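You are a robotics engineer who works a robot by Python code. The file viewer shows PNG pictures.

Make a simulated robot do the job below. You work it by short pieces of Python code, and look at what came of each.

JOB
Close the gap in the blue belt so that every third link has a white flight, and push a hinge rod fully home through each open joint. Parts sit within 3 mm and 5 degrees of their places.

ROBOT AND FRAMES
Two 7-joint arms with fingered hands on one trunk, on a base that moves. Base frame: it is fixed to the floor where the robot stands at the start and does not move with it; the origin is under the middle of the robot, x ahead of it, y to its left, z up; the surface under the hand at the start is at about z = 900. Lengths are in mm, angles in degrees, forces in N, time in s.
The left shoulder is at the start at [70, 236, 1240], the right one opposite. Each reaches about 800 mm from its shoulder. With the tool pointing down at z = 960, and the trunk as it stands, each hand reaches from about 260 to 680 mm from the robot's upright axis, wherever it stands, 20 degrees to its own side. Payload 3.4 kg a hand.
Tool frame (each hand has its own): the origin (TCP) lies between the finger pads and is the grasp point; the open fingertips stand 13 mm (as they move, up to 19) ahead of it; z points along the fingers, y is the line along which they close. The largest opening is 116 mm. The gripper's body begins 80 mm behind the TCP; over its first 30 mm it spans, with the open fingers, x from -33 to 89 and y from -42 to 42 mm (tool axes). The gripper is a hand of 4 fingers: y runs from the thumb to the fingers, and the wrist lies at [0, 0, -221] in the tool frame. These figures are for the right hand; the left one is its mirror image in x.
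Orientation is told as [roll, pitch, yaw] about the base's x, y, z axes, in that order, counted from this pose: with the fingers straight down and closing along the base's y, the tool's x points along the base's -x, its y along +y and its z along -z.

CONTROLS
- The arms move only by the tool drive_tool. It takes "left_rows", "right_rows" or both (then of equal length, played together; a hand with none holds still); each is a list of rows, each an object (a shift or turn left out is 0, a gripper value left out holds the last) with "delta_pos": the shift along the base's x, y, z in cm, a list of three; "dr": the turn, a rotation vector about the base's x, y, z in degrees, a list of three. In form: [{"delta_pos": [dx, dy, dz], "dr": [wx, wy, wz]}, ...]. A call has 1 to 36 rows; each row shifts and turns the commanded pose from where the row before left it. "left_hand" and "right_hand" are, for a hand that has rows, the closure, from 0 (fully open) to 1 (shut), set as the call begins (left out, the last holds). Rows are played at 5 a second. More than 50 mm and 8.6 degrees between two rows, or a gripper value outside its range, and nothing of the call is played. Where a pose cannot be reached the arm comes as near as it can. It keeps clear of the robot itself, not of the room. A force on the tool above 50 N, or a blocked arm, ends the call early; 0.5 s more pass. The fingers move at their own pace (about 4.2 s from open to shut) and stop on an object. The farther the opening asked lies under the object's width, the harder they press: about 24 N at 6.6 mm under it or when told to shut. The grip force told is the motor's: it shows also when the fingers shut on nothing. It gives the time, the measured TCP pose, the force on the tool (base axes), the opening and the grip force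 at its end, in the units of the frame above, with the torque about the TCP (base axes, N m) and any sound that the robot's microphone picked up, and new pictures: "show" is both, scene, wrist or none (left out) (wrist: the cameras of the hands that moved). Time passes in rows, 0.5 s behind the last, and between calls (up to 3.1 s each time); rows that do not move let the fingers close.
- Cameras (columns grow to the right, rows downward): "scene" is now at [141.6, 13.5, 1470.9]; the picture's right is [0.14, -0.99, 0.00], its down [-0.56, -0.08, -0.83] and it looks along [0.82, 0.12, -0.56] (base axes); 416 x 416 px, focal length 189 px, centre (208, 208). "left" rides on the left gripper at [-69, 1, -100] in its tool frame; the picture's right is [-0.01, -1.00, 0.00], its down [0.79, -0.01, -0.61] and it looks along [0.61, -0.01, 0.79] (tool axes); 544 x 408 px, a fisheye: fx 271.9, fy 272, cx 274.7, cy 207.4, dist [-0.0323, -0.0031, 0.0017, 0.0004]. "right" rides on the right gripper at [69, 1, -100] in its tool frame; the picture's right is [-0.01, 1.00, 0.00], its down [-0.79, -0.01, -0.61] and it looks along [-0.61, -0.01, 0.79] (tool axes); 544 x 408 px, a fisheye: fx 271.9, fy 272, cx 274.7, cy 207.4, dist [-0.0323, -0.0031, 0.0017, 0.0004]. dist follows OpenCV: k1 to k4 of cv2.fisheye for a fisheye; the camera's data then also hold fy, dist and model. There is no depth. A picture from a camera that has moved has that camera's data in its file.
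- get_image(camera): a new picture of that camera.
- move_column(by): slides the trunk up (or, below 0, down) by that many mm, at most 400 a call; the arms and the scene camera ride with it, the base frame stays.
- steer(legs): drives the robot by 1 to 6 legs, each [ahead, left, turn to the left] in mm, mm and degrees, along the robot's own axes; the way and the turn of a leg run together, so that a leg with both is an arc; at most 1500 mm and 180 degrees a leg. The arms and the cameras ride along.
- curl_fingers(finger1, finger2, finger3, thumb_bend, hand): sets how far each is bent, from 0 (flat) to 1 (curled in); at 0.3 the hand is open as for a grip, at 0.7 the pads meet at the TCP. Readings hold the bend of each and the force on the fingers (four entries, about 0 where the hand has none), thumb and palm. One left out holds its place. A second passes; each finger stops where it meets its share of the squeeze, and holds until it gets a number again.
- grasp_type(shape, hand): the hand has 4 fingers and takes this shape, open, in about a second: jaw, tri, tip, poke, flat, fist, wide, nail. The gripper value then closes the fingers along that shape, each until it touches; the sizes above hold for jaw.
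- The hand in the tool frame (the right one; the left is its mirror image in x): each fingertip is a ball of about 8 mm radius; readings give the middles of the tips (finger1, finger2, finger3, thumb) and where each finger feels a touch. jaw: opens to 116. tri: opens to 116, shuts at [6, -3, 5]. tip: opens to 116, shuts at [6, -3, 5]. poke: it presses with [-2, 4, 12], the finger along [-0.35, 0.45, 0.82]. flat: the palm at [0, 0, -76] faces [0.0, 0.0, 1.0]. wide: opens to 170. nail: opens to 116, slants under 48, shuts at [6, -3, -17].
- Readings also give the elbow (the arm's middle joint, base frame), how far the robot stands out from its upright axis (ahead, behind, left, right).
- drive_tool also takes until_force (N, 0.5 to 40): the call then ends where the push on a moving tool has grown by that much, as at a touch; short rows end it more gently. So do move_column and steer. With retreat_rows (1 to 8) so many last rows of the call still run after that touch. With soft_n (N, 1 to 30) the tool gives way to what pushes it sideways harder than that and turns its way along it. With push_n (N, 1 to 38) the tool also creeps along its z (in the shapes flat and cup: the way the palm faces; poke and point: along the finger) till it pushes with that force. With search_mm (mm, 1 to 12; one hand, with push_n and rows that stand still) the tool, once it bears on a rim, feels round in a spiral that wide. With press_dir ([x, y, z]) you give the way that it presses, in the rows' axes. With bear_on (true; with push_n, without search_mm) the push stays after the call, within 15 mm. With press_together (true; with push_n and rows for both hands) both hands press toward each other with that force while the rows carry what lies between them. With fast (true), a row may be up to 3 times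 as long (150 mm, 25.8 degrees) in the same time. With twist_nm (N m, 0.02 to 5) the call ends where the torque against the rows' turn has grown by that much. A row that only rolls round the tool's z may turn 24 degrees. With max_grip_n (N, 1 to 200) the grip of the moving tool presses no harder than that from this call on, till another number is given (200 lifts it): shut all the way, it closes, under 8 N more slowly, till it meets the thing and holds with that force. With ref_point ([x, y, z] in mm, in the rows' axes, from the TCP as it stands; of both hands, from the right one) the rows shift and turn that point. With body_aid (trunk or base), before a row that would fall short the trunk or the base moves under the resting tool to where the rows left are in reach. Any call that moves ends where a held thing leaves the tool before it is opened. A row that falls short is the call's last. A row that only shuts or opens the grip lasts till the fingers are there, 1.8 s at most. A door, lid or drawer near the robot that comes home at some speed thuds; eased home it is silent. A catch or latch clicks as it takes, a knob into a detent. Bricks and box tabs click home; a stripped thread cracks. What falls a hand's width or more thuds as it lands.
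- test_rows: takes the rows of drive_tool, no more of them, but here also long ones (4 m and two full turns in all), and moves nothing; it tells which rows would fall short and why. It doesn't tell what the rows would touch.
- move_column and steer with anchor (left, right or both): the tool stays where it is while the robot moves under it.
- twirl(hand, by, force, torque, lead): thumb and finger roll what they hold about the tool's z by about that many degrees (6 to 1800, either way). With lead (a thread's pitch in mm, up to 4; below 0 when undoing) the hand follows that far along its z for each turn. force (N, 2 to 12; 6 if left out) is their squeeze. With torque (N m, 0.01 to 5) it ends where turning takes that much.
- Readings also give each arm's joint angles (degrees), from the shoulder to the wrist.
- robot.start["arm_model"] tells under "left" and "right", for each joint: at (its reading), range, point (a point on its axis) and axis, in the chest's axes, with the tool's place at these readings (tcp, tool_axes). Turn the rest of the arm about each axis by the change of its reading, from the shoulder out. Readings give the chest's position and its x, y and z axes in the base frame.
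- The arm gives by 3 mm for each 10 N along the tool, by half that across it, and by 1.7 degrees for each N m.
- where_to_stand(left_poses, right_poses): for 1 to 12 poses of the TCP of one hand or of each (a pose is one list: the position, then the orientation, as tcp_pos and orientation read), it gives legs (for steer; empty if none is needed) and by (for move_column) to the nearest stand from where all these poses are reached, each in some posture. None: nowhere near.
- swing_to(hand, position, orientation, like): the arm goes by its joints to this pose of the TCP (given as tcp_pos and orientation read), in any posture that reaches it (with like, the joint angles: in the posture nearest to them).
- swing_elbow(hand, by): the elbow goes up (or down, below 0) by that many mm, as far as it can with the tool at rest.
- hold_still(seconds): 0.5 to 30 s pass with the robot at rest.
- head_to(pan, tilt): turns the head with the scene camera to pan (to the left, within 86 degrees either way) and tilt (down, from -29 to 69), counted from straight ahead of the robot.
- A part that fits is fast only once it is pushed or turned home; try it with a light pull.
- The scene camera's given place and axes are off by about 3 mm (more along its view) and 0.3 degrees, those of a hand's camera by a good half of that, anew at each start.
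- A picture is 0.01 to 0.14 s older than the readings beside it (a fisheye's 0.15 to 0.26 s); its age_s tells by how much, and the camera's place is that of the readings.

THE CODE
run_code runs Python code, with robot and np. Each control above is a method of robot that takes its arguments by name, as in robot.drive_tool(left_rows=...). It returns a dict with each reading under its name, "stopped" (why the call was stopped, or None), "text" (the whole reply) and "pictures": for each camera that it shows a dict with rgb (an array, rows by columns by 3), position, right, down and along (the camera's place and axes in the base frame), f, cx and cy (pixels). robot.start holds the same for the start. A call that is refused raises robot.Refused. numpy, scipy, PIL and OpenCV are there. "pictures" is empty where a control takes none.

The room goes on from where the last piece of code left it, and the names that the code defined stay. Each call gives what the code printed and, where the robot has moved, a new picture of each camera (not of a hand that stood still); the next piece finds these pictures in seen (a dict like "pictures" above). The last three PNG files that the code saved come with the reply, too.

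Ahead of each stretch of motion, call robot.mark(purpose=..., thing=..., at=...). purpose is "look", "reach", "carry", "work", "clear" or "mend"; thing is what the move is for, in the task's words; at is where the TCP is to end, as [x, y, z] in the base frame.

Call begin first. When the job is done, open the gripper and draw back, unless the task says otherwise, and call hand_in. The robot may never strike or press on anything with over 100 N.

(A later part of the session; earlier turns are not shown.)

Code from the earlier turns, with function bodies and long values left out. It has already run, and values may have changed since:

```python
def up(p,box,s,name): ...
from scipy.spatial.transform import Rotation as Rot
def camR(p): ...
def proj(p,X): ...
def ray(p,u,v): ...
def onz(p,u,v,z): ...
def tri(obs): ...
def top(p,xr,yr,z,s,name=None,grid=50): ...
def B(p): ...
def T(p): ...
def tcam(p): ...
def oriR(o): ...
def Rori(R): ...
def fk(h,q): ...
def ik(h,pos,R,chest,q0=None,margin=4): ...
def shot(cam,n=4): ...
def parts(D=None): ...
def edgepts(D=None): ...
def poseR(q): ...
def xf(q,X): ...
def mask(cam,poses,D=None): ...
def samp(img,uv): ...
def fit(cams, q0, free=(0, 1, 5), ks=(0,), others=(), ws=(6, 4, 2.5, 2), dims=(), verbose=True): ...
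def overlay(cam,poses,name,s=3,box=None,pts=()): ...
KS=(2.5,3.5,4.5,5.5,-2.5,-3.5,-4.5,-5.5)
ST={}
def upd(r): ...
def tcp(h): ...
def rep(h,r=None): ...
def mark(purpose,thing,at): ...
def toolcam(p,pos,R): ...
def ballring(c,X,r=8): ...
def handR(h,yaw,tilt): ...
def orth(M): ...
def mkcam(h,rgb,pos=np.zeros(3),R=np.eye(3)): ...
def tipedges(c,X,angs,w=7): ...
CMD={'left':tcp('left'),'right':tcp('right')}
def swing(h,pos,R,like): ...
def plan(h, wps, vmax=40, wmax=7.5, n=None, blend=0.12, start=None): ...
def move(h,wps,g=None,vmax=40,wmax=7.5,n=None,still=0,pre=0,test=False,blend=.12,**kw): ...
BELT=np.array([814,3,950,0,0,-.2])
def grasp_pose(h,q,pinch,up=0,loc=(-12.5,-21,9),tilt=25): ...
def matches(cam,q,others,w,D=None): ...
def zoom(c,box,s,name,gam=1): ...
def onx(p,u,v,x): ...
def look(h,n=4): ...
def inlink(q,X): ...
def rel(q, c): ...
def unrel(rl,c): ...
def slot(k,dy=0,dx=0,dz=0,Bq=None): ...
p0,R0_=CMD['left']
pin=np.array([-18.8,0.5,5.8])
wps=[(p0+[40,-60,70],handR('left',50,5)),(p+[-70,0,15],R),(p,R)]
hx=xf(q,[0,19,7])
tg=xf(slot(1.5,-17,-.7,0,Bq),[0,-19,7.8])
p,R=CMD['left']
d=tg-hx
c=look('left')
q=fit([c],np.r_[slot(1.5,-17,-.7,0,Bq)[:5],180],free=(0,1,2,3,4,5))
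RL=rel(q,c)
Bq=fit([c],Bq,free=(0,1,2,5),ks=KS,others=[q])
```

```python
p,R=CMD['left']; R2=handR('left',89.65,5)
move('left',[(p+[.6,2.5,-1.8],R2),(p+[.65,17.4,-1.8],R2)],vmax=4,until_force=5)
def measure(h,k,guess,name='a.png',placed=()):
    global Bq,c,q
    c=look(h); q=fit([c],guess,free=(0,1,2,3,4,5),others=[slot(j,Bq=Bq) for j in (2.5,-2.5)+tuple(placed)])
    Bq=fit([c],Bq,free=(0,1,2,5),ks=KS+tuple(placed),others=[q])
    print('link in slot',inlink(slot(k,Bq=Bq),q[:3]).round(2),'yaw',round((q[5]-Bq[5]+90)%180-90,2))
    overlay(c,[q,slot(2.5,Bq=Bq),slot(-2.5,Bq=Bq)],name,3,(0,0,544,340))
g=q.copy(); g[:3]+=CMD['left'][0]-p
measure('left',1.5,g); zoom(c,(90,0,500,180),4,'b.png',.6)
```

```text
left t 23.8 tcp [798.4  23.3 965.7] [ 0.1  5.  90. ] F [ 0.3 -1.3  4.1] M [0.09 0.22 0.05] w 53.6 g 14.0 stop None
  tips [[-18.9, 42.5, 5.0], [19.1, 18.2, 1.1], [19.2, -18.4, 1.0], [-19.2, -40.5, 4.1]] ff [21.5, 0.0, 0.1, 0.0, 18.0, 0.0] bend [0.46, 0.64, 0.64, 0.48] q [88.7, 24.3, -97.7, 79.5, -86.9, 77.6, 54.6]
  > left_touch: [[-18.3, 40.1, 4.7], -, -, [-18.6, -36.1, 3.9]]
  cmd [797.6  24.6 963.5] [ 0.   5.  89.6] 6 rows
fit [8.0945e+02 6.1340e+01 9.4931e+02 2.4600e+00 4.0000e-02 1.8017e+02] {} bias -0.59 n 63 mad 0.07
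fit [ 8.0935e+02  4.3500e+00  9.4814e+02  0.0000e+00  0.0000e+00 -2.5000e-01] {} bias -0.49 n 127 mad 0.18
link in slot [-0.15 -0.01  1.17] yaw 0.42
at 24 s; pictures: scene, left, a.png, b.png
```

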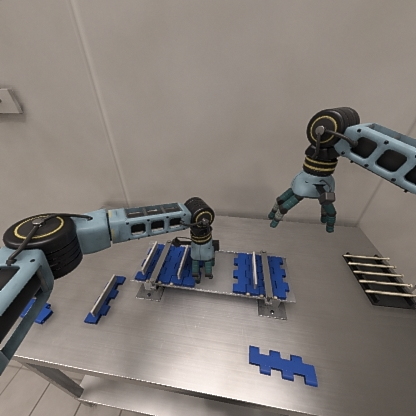

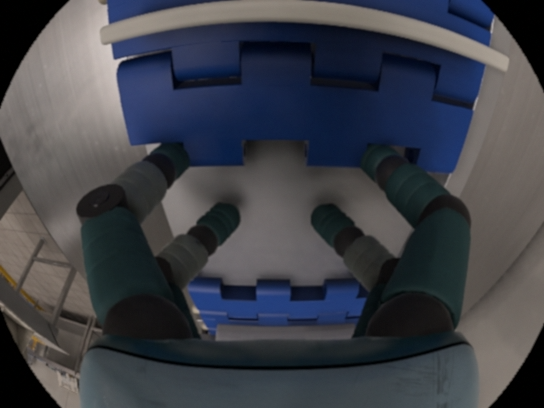

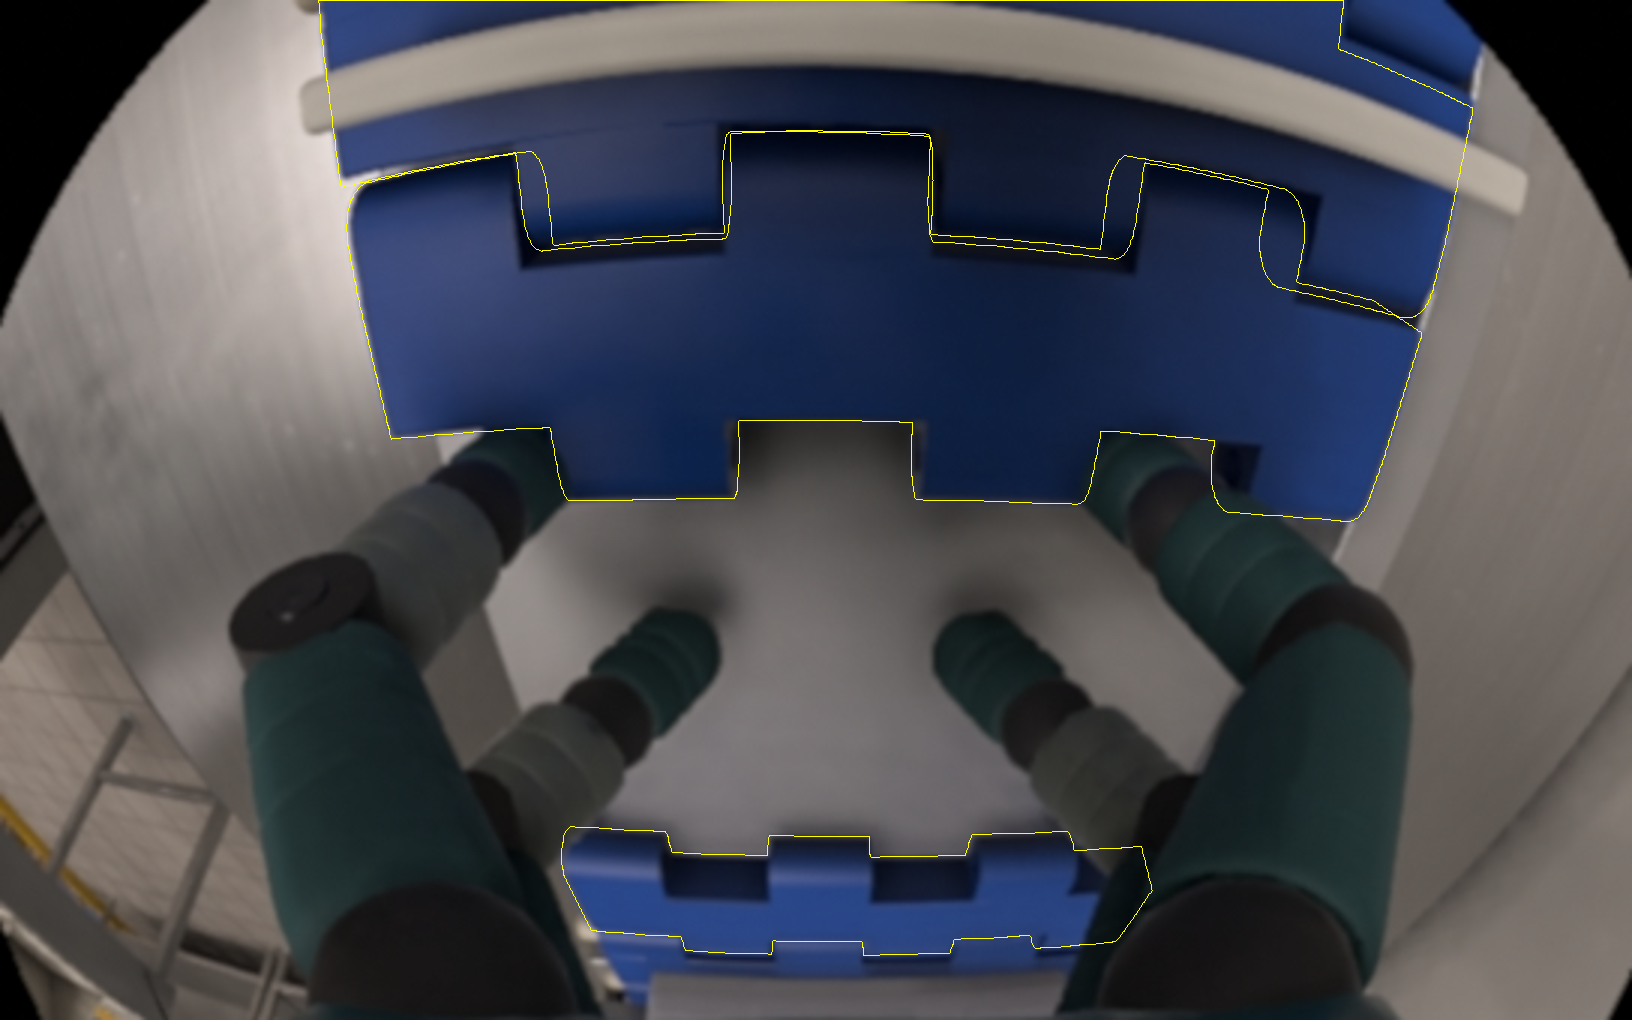

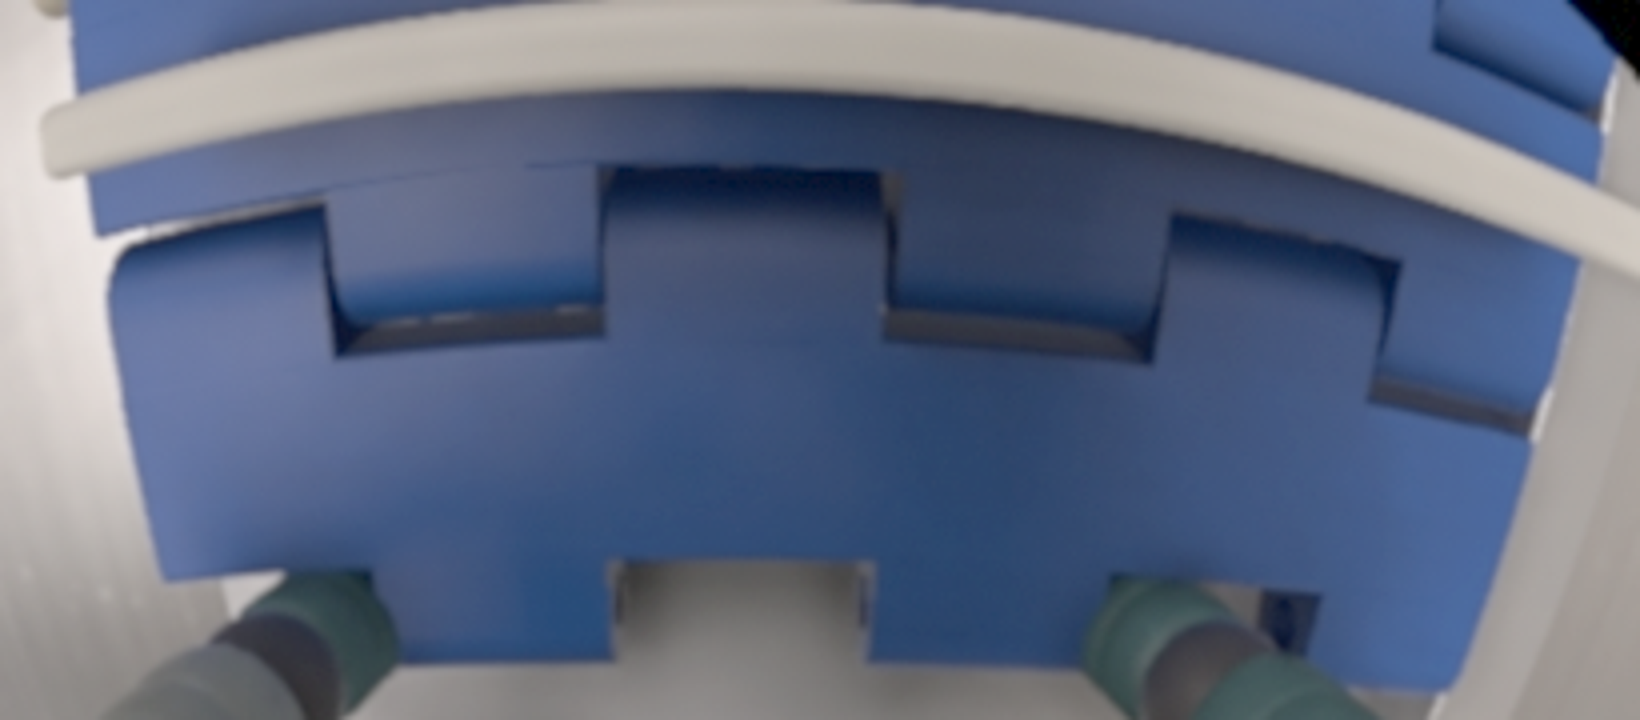

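```python
p,R=CMD['left']
mark('clear','plain link',p+[0,-8,45])
move('left',[(p+[0,0,1.2],R)],g=.31,still=6)
move('left',[(p+[0,-2,15],R),(p+[0,-8,45],R)],vmax=14)
measure('left',1.5,slot(1.5,Bq=Bq))
```

```text
left t 25.8 tcp [799.   24.2 965.4] [ 0.1  5.  89.9] F [-0.   0.3  3.2] M [ 0.05 -0.    0.  ] w 62.8 g 2.7 stop None
  tips [[-18.8, 45.5, 5.0], [18.4, 34.1, 4.4], [19.0, -33.4, 3.7], [-18.7, -41.1, 5.5]] ff [4.4, 0.1, 0.1, 0.1, 4.9, 0.0] bend [0.45, 0.52, 0.52, 0.47] q [88.7, 24.5, -97.6, 79.6, -86.9, 77.6, 54.5]
  > left_touch: [[-19.9, 42.3, 5.9], -, -, [-20.0, -38.3, 6.3]]
  cmd [797.6  24.6 964.7] [ 0.   5.  89.6] 7 rows
left t 27.3 tcp [ 799.6   16.7 1008.6] [-0.1  5.  89.9] F [-0.2  0.  -1. ] M [0.02 0.02 0.  ] w 64.8 g 0.7 stop None
  tips [[-18.8, 46.7, 4.2], [19.2, 37.3, 3.6], [18.6, -37.6, 4.5], [-18.7, -41.1, 5.5]] ff [1.7, 0.0, 0.0, 0.0, 1.6, 0.0] bend [0.44, 0.5, 0.5, 0.47] q [92.5, 24.0, -95.2, 80.2, -84.5, 81.9, 55.6]
  > left_touch: [[-18.9, 39.0, 3.0], -, -, [-19.0, -35.1, 3.3]]
  cmd [ 797.6   16.6 1008.5] [ 0.   5.  89.6] 5 rows
fit [ 8.1066e+02  6.1020e+01  9.4893e+02 -2.2000e-01 -7.8000e-01 -2.7000e-01] {} bias 0.00 n 2 mad 0.00
fit [ 8.0934e+02  2.3800e+00  9.5159e+02  0.0000e+00  0.0000e+00 -1.9000e-01] {} bias -0.36 n 231 mad 0.11
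link in slot [ 1.12  1.64 -2.65] yaw -0.09
at 27 s; pictures: scene, left, a.png
```

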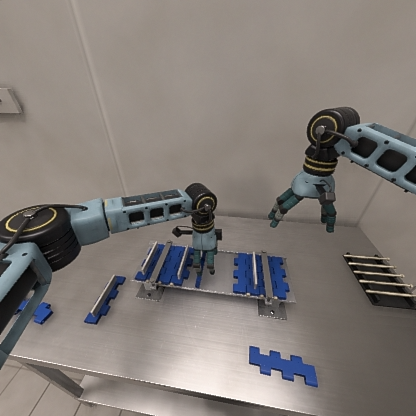

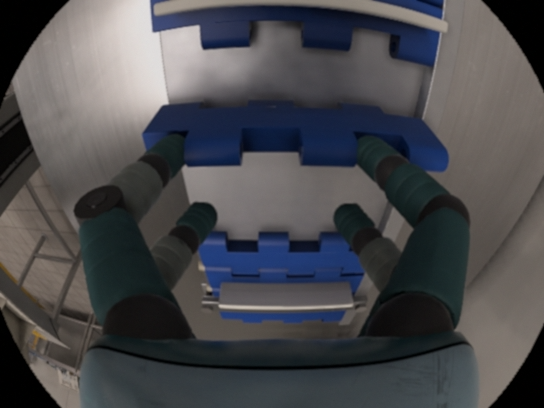

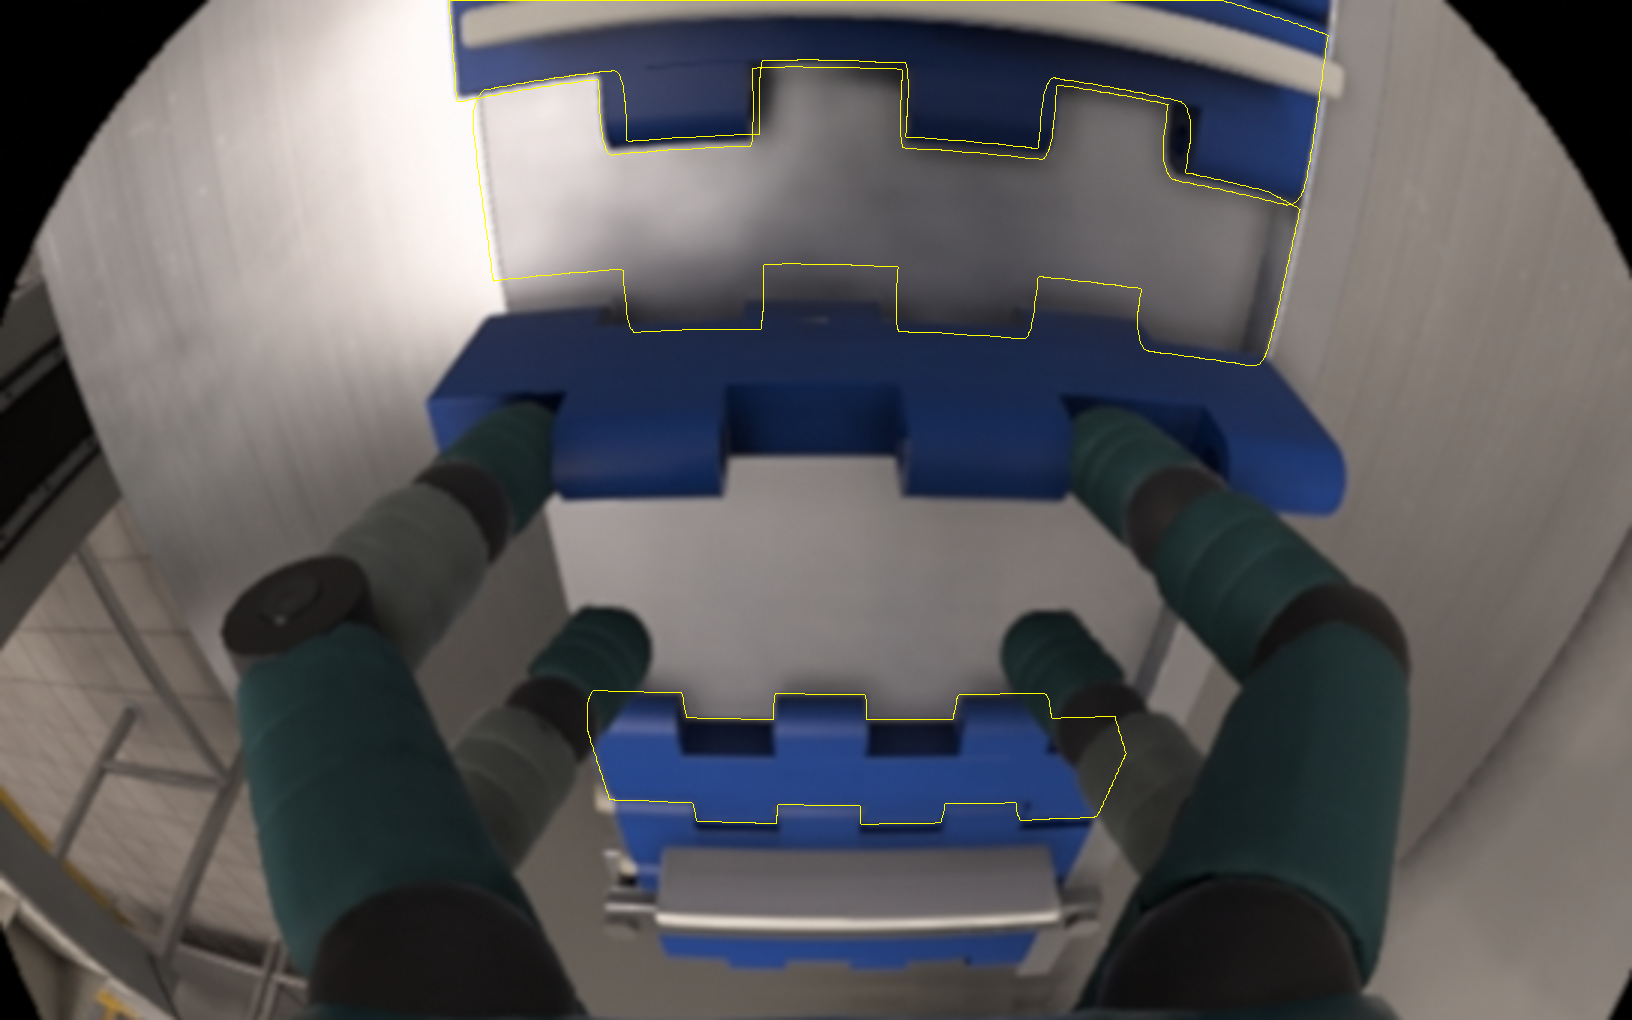

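```python
print(ST['text'])
pin=c['tp']+c['tR']@((c['tips'][0]+c['tips'][3])/2)
g=np.array([0,0,0,78,0,180.]); g[:3]=pin-xf(g,[12.5,19,7])
q=fit([c],g,free=(0,1,2,3,4,5),ws=(10,6,4,2.5,2)); overlay(c,[q],'a.png',3,(0,0,544,340))
print(xf(q,[0,19,7]),xf(q,[0,-19,7]),inlink(q,[c['tp']+c['tR']@t for t in c['tips']]).round(1))
```

```text
time_s: 27.3
left_tcp_pos: [778.7, 182.6, 1008.6]
left_orientation: [-0.1, 5.0, 101.9]
left_force: [-0.2, 0.0, -1.0]
left_moment: [0.02, 0.02, 0.0]
left_gripper_width: 64.8
left_grip_force: 0.7
left_shape: tip
left_bend: [0.44, 0.5, 0.5, 0.47]
left_finger forces: [1.7, 0.0, 0.0, 0.0, 1.6, 0.0]
left_fingertips: [[-18.8, 46.7, 4.2], [19.2, 37.3, 3.6], [18.6, -37.6, 4.5], [-18.7, -41.1, 5.5]]
left_touch: [[-18.9, 39.0, 3.0], -, -, [-19.0, -35.1, 3.3]]
left_joint angles: [92.5, 24.0, -95.2, 80.2, -84.5, 81.9, 55.6]
left_elbow: [531.6, 391.3, 1245.0]
right_tcp_pos: [841.4, -40.3, 1176.2]
right_orientation: [-0.1, 0.1, 12.0]
right_force: [0.0, -0.6, -0.4]
right_moment: [-0.04, -0.06, -0.01]
right_gripper_width: 115.9
right_grip_force: 0.0
right_shape: jaw
right_bend: [0.3, 0.3, 0.3, 0.3]
right_finger forces: [0.1, 0.0, 0.0, 0.0, 0.1, 0.1]
right_fingertips: [[19.2, 66.0, 5.2], [-19.6, 66.3, 4.0], [-19.2, -65.7, 5.0], [19.5, -66.4, 5.3]]
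right_joint angles: [108.4, 29.7, -89.4, 71.7, -77.7, 104.0, 133.6]
right_elbow: [649.0, -269.1, 1318.6]
left joints allow a turn about the tool's z of: [220.0, -120.0]
trunk travel left (down, up): [-747.0, 193.0]
robot x, y, heading: [272.9, 4.4, 12.2]
stands out: [597.0, 263.0, 388.0, 412.0]
chest position: [278.0, 6.7, 1239.7]
chest axes: [[0.9781, 0.2081, -0.0035], [-0.2082, 0.9781, 0.0003], [0.0035, 0.0005, 1.0]]
head pan, tilt: [8.3, 34.0]
fit [ 8.0733e+02  2.7340e+01  9.7977e+02  8.5510e+01 -8.0000e-01  1.7961e+02] {} bias -0.59 n 162 mad 0.15
[807.64069967  32.83211562 999.2532477 ] [807.13261115  35.81164501 961.37364566] [[ 56.8  21.4   9. ]
 [ 47.2  28.4 -28.3]
 [-27.7  28.6 -27.4]
 [-31.   21.5   9.3]]
at 27 s; pictures: a.png
```

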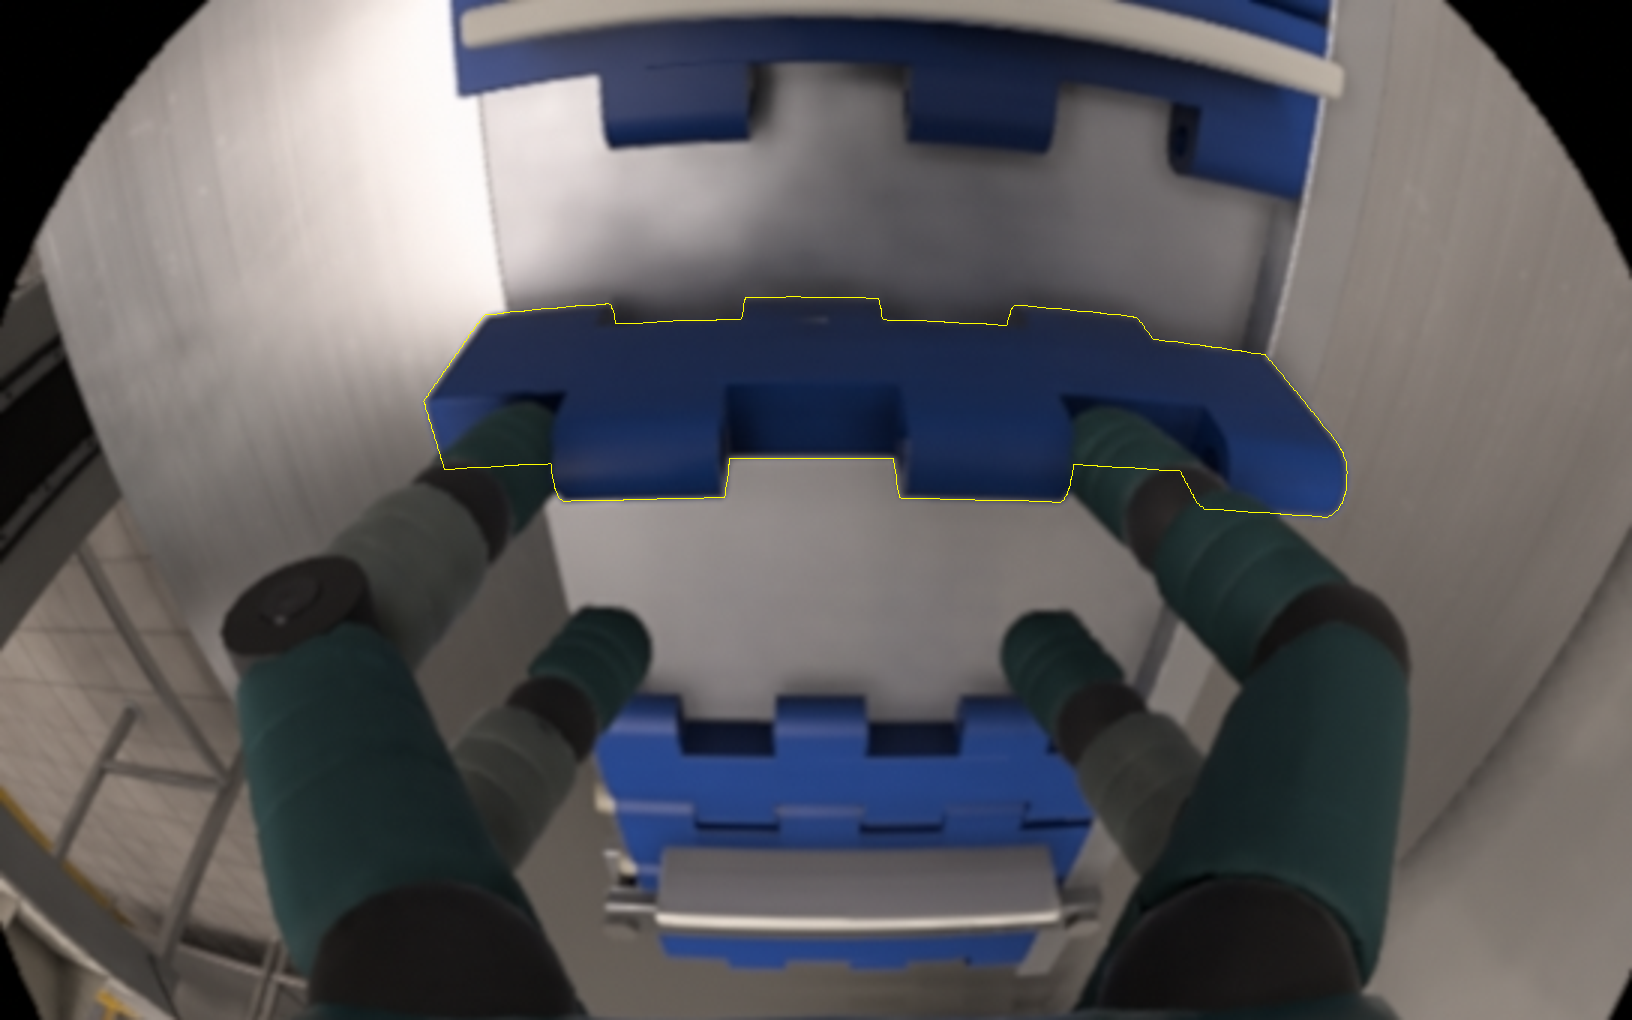

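```python
mark('mend','plain link',[797.6,24.6,965])
p,R=CMD['left']; pinT=R.T@(xf(q,[12.5,19,7])-p); pinW=p+R@pinT; print(pinT)
R2=handR('left',89.7,-20)
move('left',[(pinW+[1,-6,-1]-R2@pinT,R2)],g=.55,pre=4)
c=look('left'); g=np.array([0,0,0,62,0,180.]); g[:3]=pinW+[1,-6,-1]-xf(g,[12.5,19,7])
q=fit([c],g,free=(0,1,2,3,4,5),ws=(10,6,4,2.5,2)); overlay(c,[q],'a.png',2,(0,0,544,340))
Bq=fit([c],Bq,free=(0,1,2,5),ks=KS,others=[q])
print(xf(q,[0,19,7]),xf(q,[0,-19,7]),inlink(q,[c['tp']+c['tR']@t for t in c['tips']]).round(1))
```

```text
[-17.0254027    2.5446248    7.65891837]
left t 29.9 tcp [800.1   7.4 999.7] [  0.1 -20.   89.6] F [-0.2  0.  -0.4] M [-0.03  0.01  0.02] w 51.4 g 7.7 stop None
  tips [[-19.0, 45.8, 4.7], [19.3, 12.8, 0.2], [18.5, -13.2, -0.5], [-19.1, -39.1, 3.3]] ff [16.5, 0.1, 0.0, 0.0, 17.0, 0.0] bend [0.45, 0.68, 0.68, 0.48] q [95.0, 2.9, -104.2, 62.7, -89.6, 96.9, 58.2]
  > left_touch: [[-18.7, 39.9, 3.2], -, -, [-18.9, -35.5, 3.7]]
  cmd [798.6   8.3 999.8] [  0.  -20.   89.7] 9 rows
fit [ 8.0830e+02  2.8620e+01  9.8013e+02  6.5020e+01 -4.0000e-02  1.7968e+02] {} bias -0.74 n 147 mad 0.13
fit [ 8.0933e+02  5.2200e+00  9.5010e+02  0.0000e+00  0.0000e+00 -2.8000e-01] {} bias -0.60 n 185 mad 0.15
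[ 808.30198275   26.94416564 1000.31337418] [808.36608855  42.99029658 965.86750981] [[ 55.4  20.1   8.4]
 [ 22.4  27.9 -29.4]
 [ -3.6  28.5 -28.6]
 [-29.5  21.5   8.5]]
at 30 s; pictures: scene, left, a.png
```

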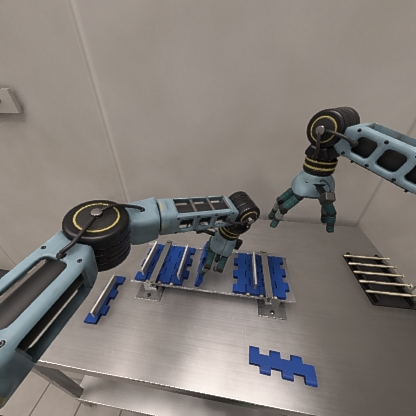

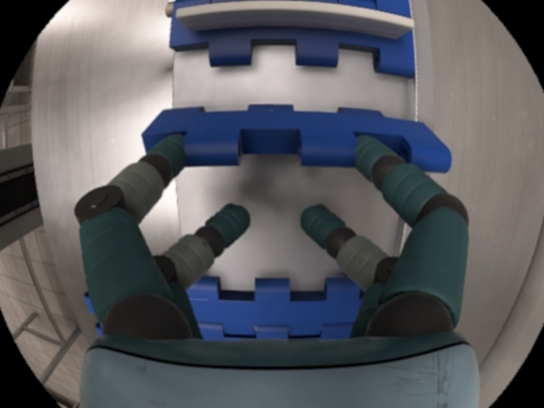

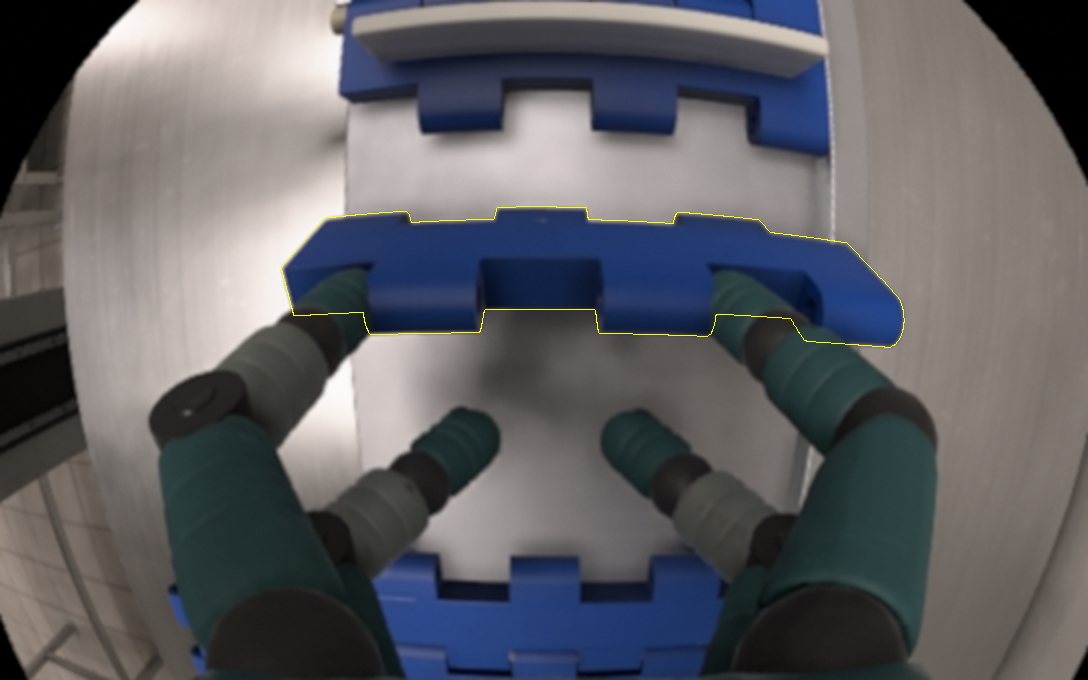

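```python
p,R=CMD['left']; pinW=xf(q,[12.5,19,7]); pinT=R.T@(pinW-p)
wps=[]
for v,z,t in[(38,991,-20),(30,985.5,-15),(24,975,-5),(22,965,2),(22,959.3,5)]:
    Rk=handR('left',89.7,t); wps.append((np.array([pinW[0]+.3,v,z])-Rk@pinT,Rk))
move('left',wps,vmax=8,wmax=5,until_force=8)
measure('left',1.5,np.r_[slot(1.5,-21,-.7,0,Bq)[:5],180])
print(inlink(q,[c['tp']+c['tR']@t for t in c['tips']]).round(1))
```

```text
left t 31.4 tcp [799.3  13.8 990.5] [ -0.1 -18.3  89.6] F [ 0.4  0.5 -0.3] M [-0.01  0.01  0.01] w 56.2 g 5.6 stop stopped in row 5 (left hand): the force on the tool changed by as much as was asked; the commanded pose now lies on the row's line, as far along as the tool got
  tips [[-19.0, 45.8, 4.7], [19.4, 24.5, 4.1], [19.2, -23.8, 3.5], [-18.6, -39.3, 4.3]] ff [8.9, 0.0, 0.1, 0.0, 10.2, 0.0] bend [0.44, 0.59, 0.59, 0.49] q [94.4, 5.6, -104.1, 65.3, -90.0, 94.9, 58.5]
  > left_touch: [[-18.8, 40.9, 3.7], -, -, [-19.9, -35.6, 4.9]]
  cmd [798.9   4.8 966.7] [ 0.   5.  89.7] 8 rows
fit [808.53  40.27 956.07   4.22   2.65 179.67] {} bias 1.03 n 33 mad 0.12
fit [ 8.0933e+02  4.0600e+00  9.4924e+02  0.0000e+00  0.0000e+00 -3.0000e-01] {} bias -0.56 n 212 mad 0.15
link in slot [ -0.99 -20.79   6.83] yaw -0.03
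[[ 53.1   9.7  37.7]
 [ 32.4  45.4  22.7]
 [-15.9  45.4  21.1]
 [-31.9  10.1  34.2]]
at 31 s; pictures: scene, left, a.png
```

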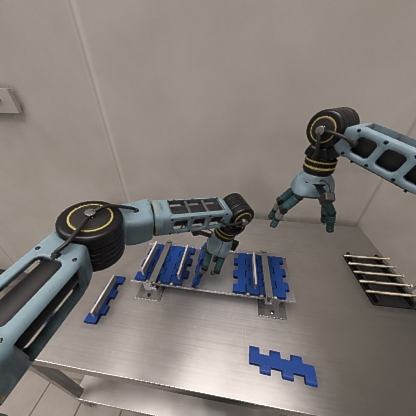

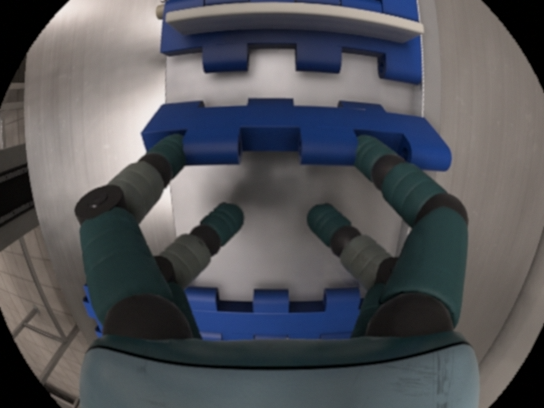

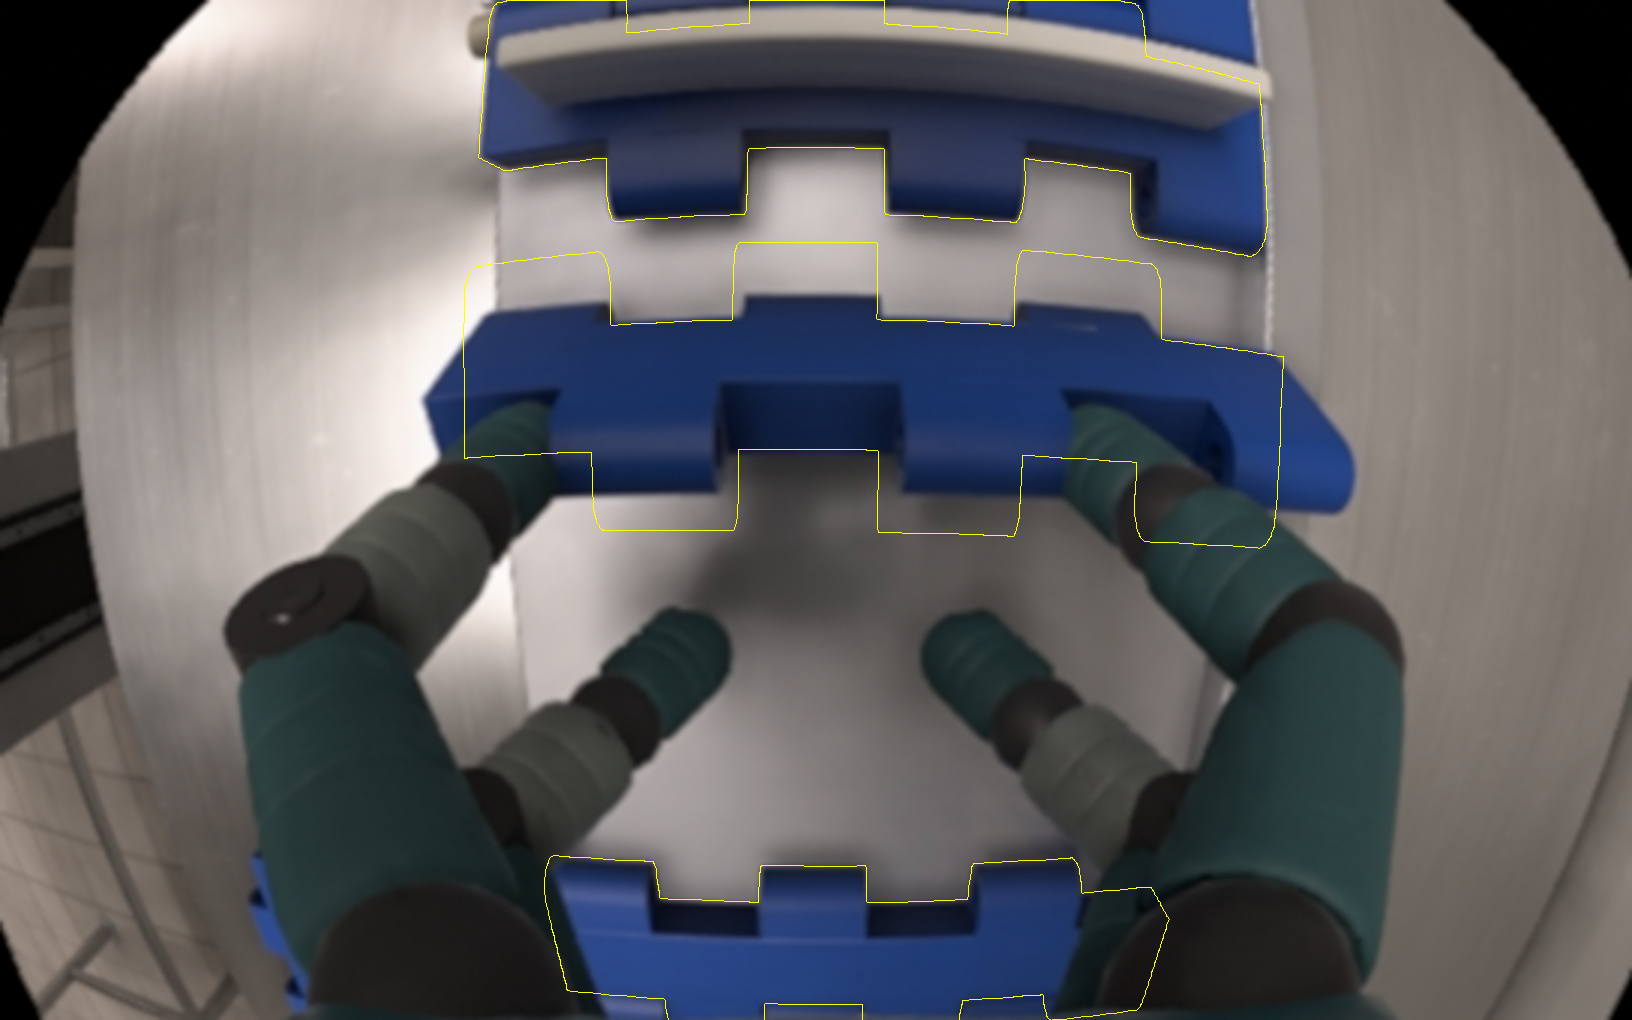

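```python
pin=c['tp']+c['tR']@pinT
g=np.array([0,0,0,60,0,180.]); g[:3]=pin-xf(g,[12.5,19,7])
q=fit([c],g,free=(0,1,2,3,4,5),ws=(6,4,2.5,2)); overlay(c,[q],'a.png',2,(0,0,544,340))
print(xf(q,[0,19,7]),xf(q,[0,-19,7]),inlink(q,[c['tp']+c['tR']@t for t in c['tips']]).round(1))
```

```text
fit [8.0902e+02 3.5820e+01 9.7002e+02 6.2060e+01 4.4000e-01 1.7983e+02] {} bias -0.60 n 163 mad 0.12
[808.86293569  33.10174179 990.08346696] [809.17301048  50.90389525 956.51283714] [[ 55.2  20.8   8.4]
 [ 34.1  27.8 -29.5]
 [-14.2  28.2 -29.5]
 [-29.9  21.    7.5]]
at 31 s; pictures: a.png
```

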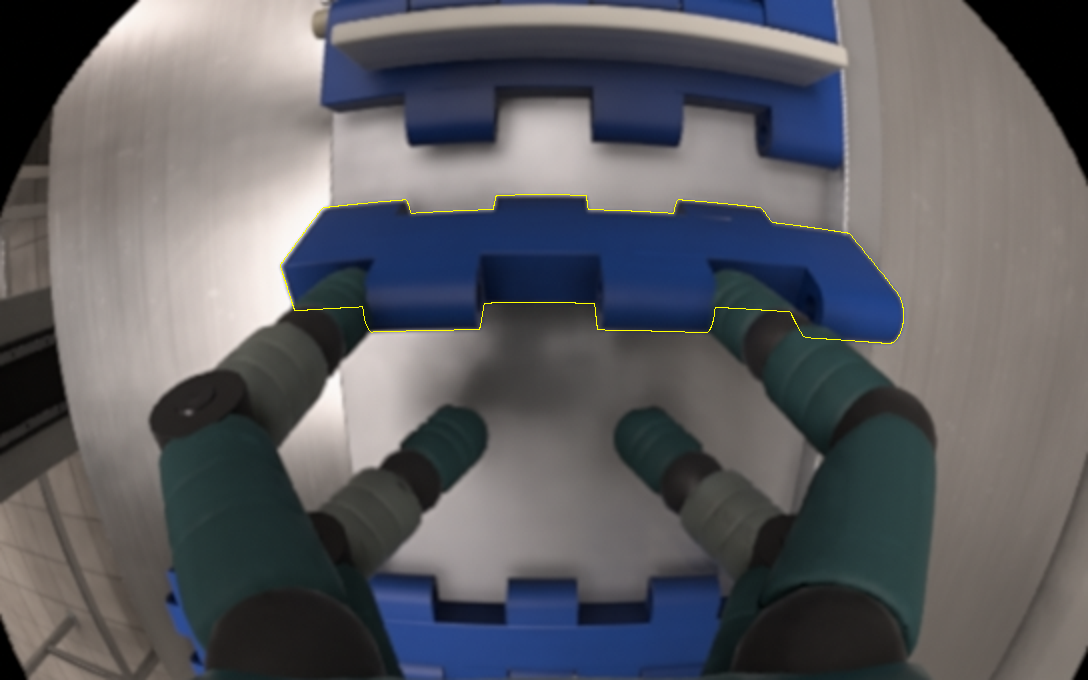

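```python
p,R=CMD['left']; pinW=xf(q,[12.5,19,7]); pinT=R.T@(pinW-p)
wps=[]
for a,v0,t in[(52,50.5,-17),(42,50.5,-13),(30,51.5,-6),(16,55,1),(3,59,5)]:
    Rk=handR('left',89.6,t); a=np.radians(a); wps.append((np.array([pinW[0]-.5,v0-38*np.cos(a),956.7+38*np.sin(a)])-Rk@pinT,Rk))
move('left',wps,vmax=6,wmax=4,until_force=12,blend=.03)
measure('left',1.5,np.r_[slot(1.5,-21,-.7,0,Bq)[:5],180])
print(inlink(q,[c['tp']+c['tR']@t for t in c['tips']]).round(1))
```

```text
left t 33.7 tcp [798.8   2.5 967.4] [ 0.   4.8 89.6] F [-0.2  0.1  0.4] M [ 0.03  0.03 -0.01] w 51.7 g 10.9 stop None
  tips [[-19.1, 43.7, 5.4], [18.4, 16.4, 0.8], [19.2, -14.7, 1.0], [-19.0, -38.7, 4.0]] ff [16.9, 0.0, 0.0, 0.0, 17.4, 0.1] bend [0.45, 0.66, 0.66, 0.49] q [88.5, 20.8, -96.9, 77.2, -87.1, 78.4, 55.5]
  > left_touch: [[-18.3, 39.6, 3.2], -, -, [-18.7, -33.7, 2.4]]
  cmd [798.9   3.5 966.8] [ 0.   5.  89.6] 8 rows
fit [ 8.0902e+02  3.9800e+01  9.5095e+02  7.6300e+00 -8.0000e-02  1.7983e+02] {} bias -0.29 n 154 mad 0.20
fit [ 8.0963e+02  4.1800e+00  9.4837e+02  0.0000e+00  0.0000e+00 -2.2000e-01] {} bias -0.74 n 161 mad 0.26
link in slot [ -0.74 -21.38   2.58] yaw 0.05
[[ 53.7  18.6   6.4]
 [ 26.6  56.4   9.1]
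 [ -4.5  57.3   8.9]
 [-28.7  19.1   7.8]]
at 34 s; pictures: scene, left, a.png
```

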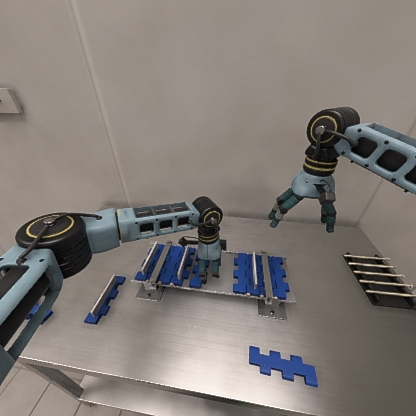

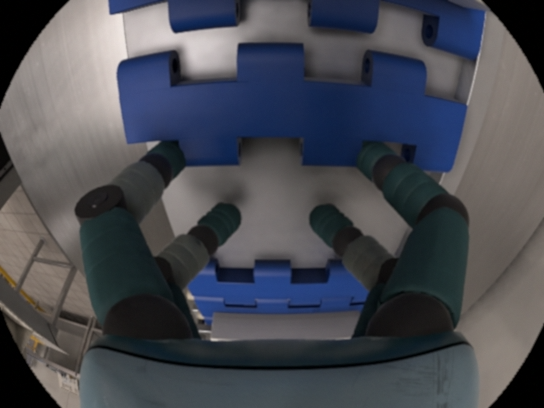

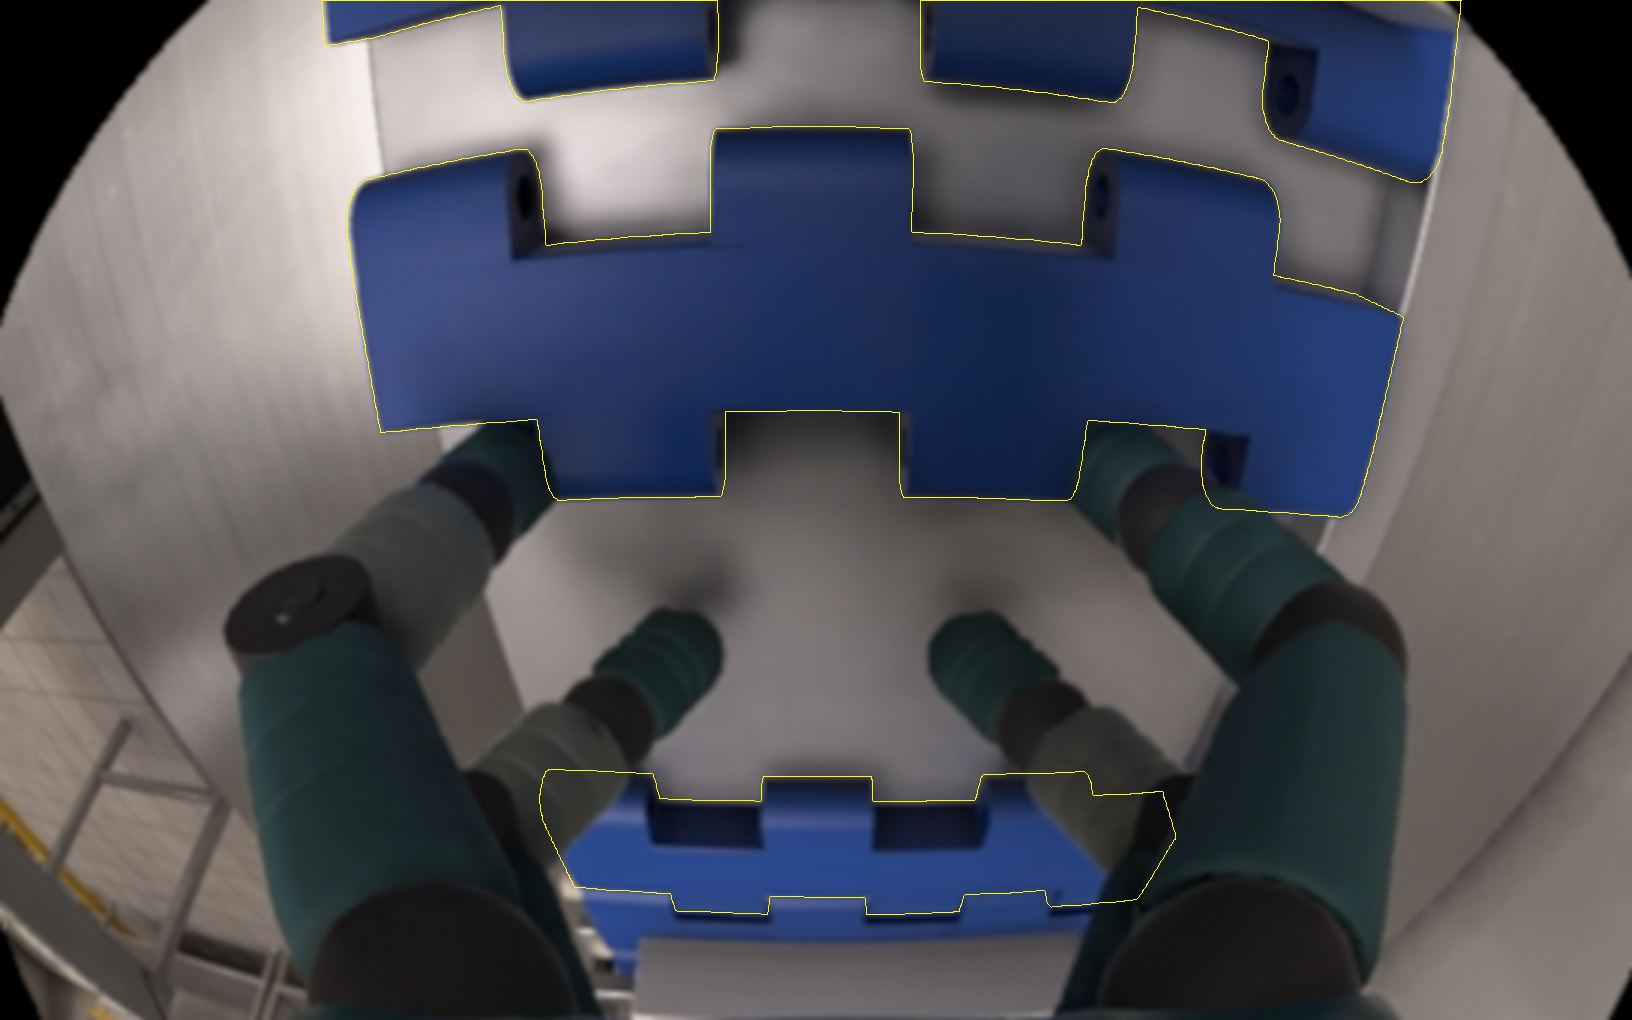

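```python
def hinge_err(k,side):
    # leading hinge axis of the fitted link against its place; side=+1: the left hinge
    s=side if abs((q[5]+90)%360-90)<90 else -side
    e=inlink(slot(k,Bq=Bq),xf(q,[0,19*s,7]))-[0,19*side,7]; t=inlink(slot(k,Bq=Bq),xf(q,[0,-19*s,7]))-[0,-19*side,7]
    print('lead',e.round(2),'trail',t.round(2)); return e,t
e,t=hinge_err(1.5,1)
p,R=CMD['left']; R2=handR('left',89.4,5)
move('left',[(p+[-e[0]-.1,4,-2.6],R2),(p+[-e[0]-.1,-e[1],-2.6],R2)],vmax=5,until_force=5)
measure('left',1.5,np.r_[slot(1.5,0,0,1,Bq)[:3],3,0,180]); hinge_err(1.5,1); zoom(c,(90,0,500,180),4,'a.png',.6)
```

```text
lead [-7.500e-01 -2.062e+01 -1.000e-02] trail [ -0.71 -20.28   5.04]
left t 35.6 tcp [799.6  24.4 964.8] [-0.1  4.9 89.6] F [ 0.5 -1.   0. ] M [0.   0.02 0.03] w 53.5 g 13.0 stop None
  tips [[-19.1, 43.7, 5.4], [19.4, 19.6, 2.5], [19.0, -17.9, 1.3], [-17.6, -38.8, 3.8]] ff [15.0, 0.1, 0.0, 0.0, 15.7, 0.0] bend [0.45, 0.63, 0.64, 0.48] q [88.3, 24.3, -97.0, 79.3, -87.4, 78.0, 54.2]
  > left_touch: [[-17.7, 39.7, 3.4], -, -, [-17.9, -33.5, 2.3]]
  cmd [799.5  24.1 964.2] [-0.   5.  89.4] 6 rows
fit [ 8.1029e+02  6.0530e+01  9.4968e+02  3.5200e+00 -6.4000e-01  1.7899e+02] {} bias -0.30 n 69 mad 0.11
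fit [ 8.0925e+02  3.4000e+00  9.4822e+02  0.0000e+00  0.0000e+00 -2.8000e-01] {} bias -0.60 n 136 mad 0.15
link in slot [0.77 0.13 1.46] yaw -0.73
lead [1.08 0.52 0.28] trail [0.62 0.59 2.61]
at 36 s; pictures: scene, left, a.png
```

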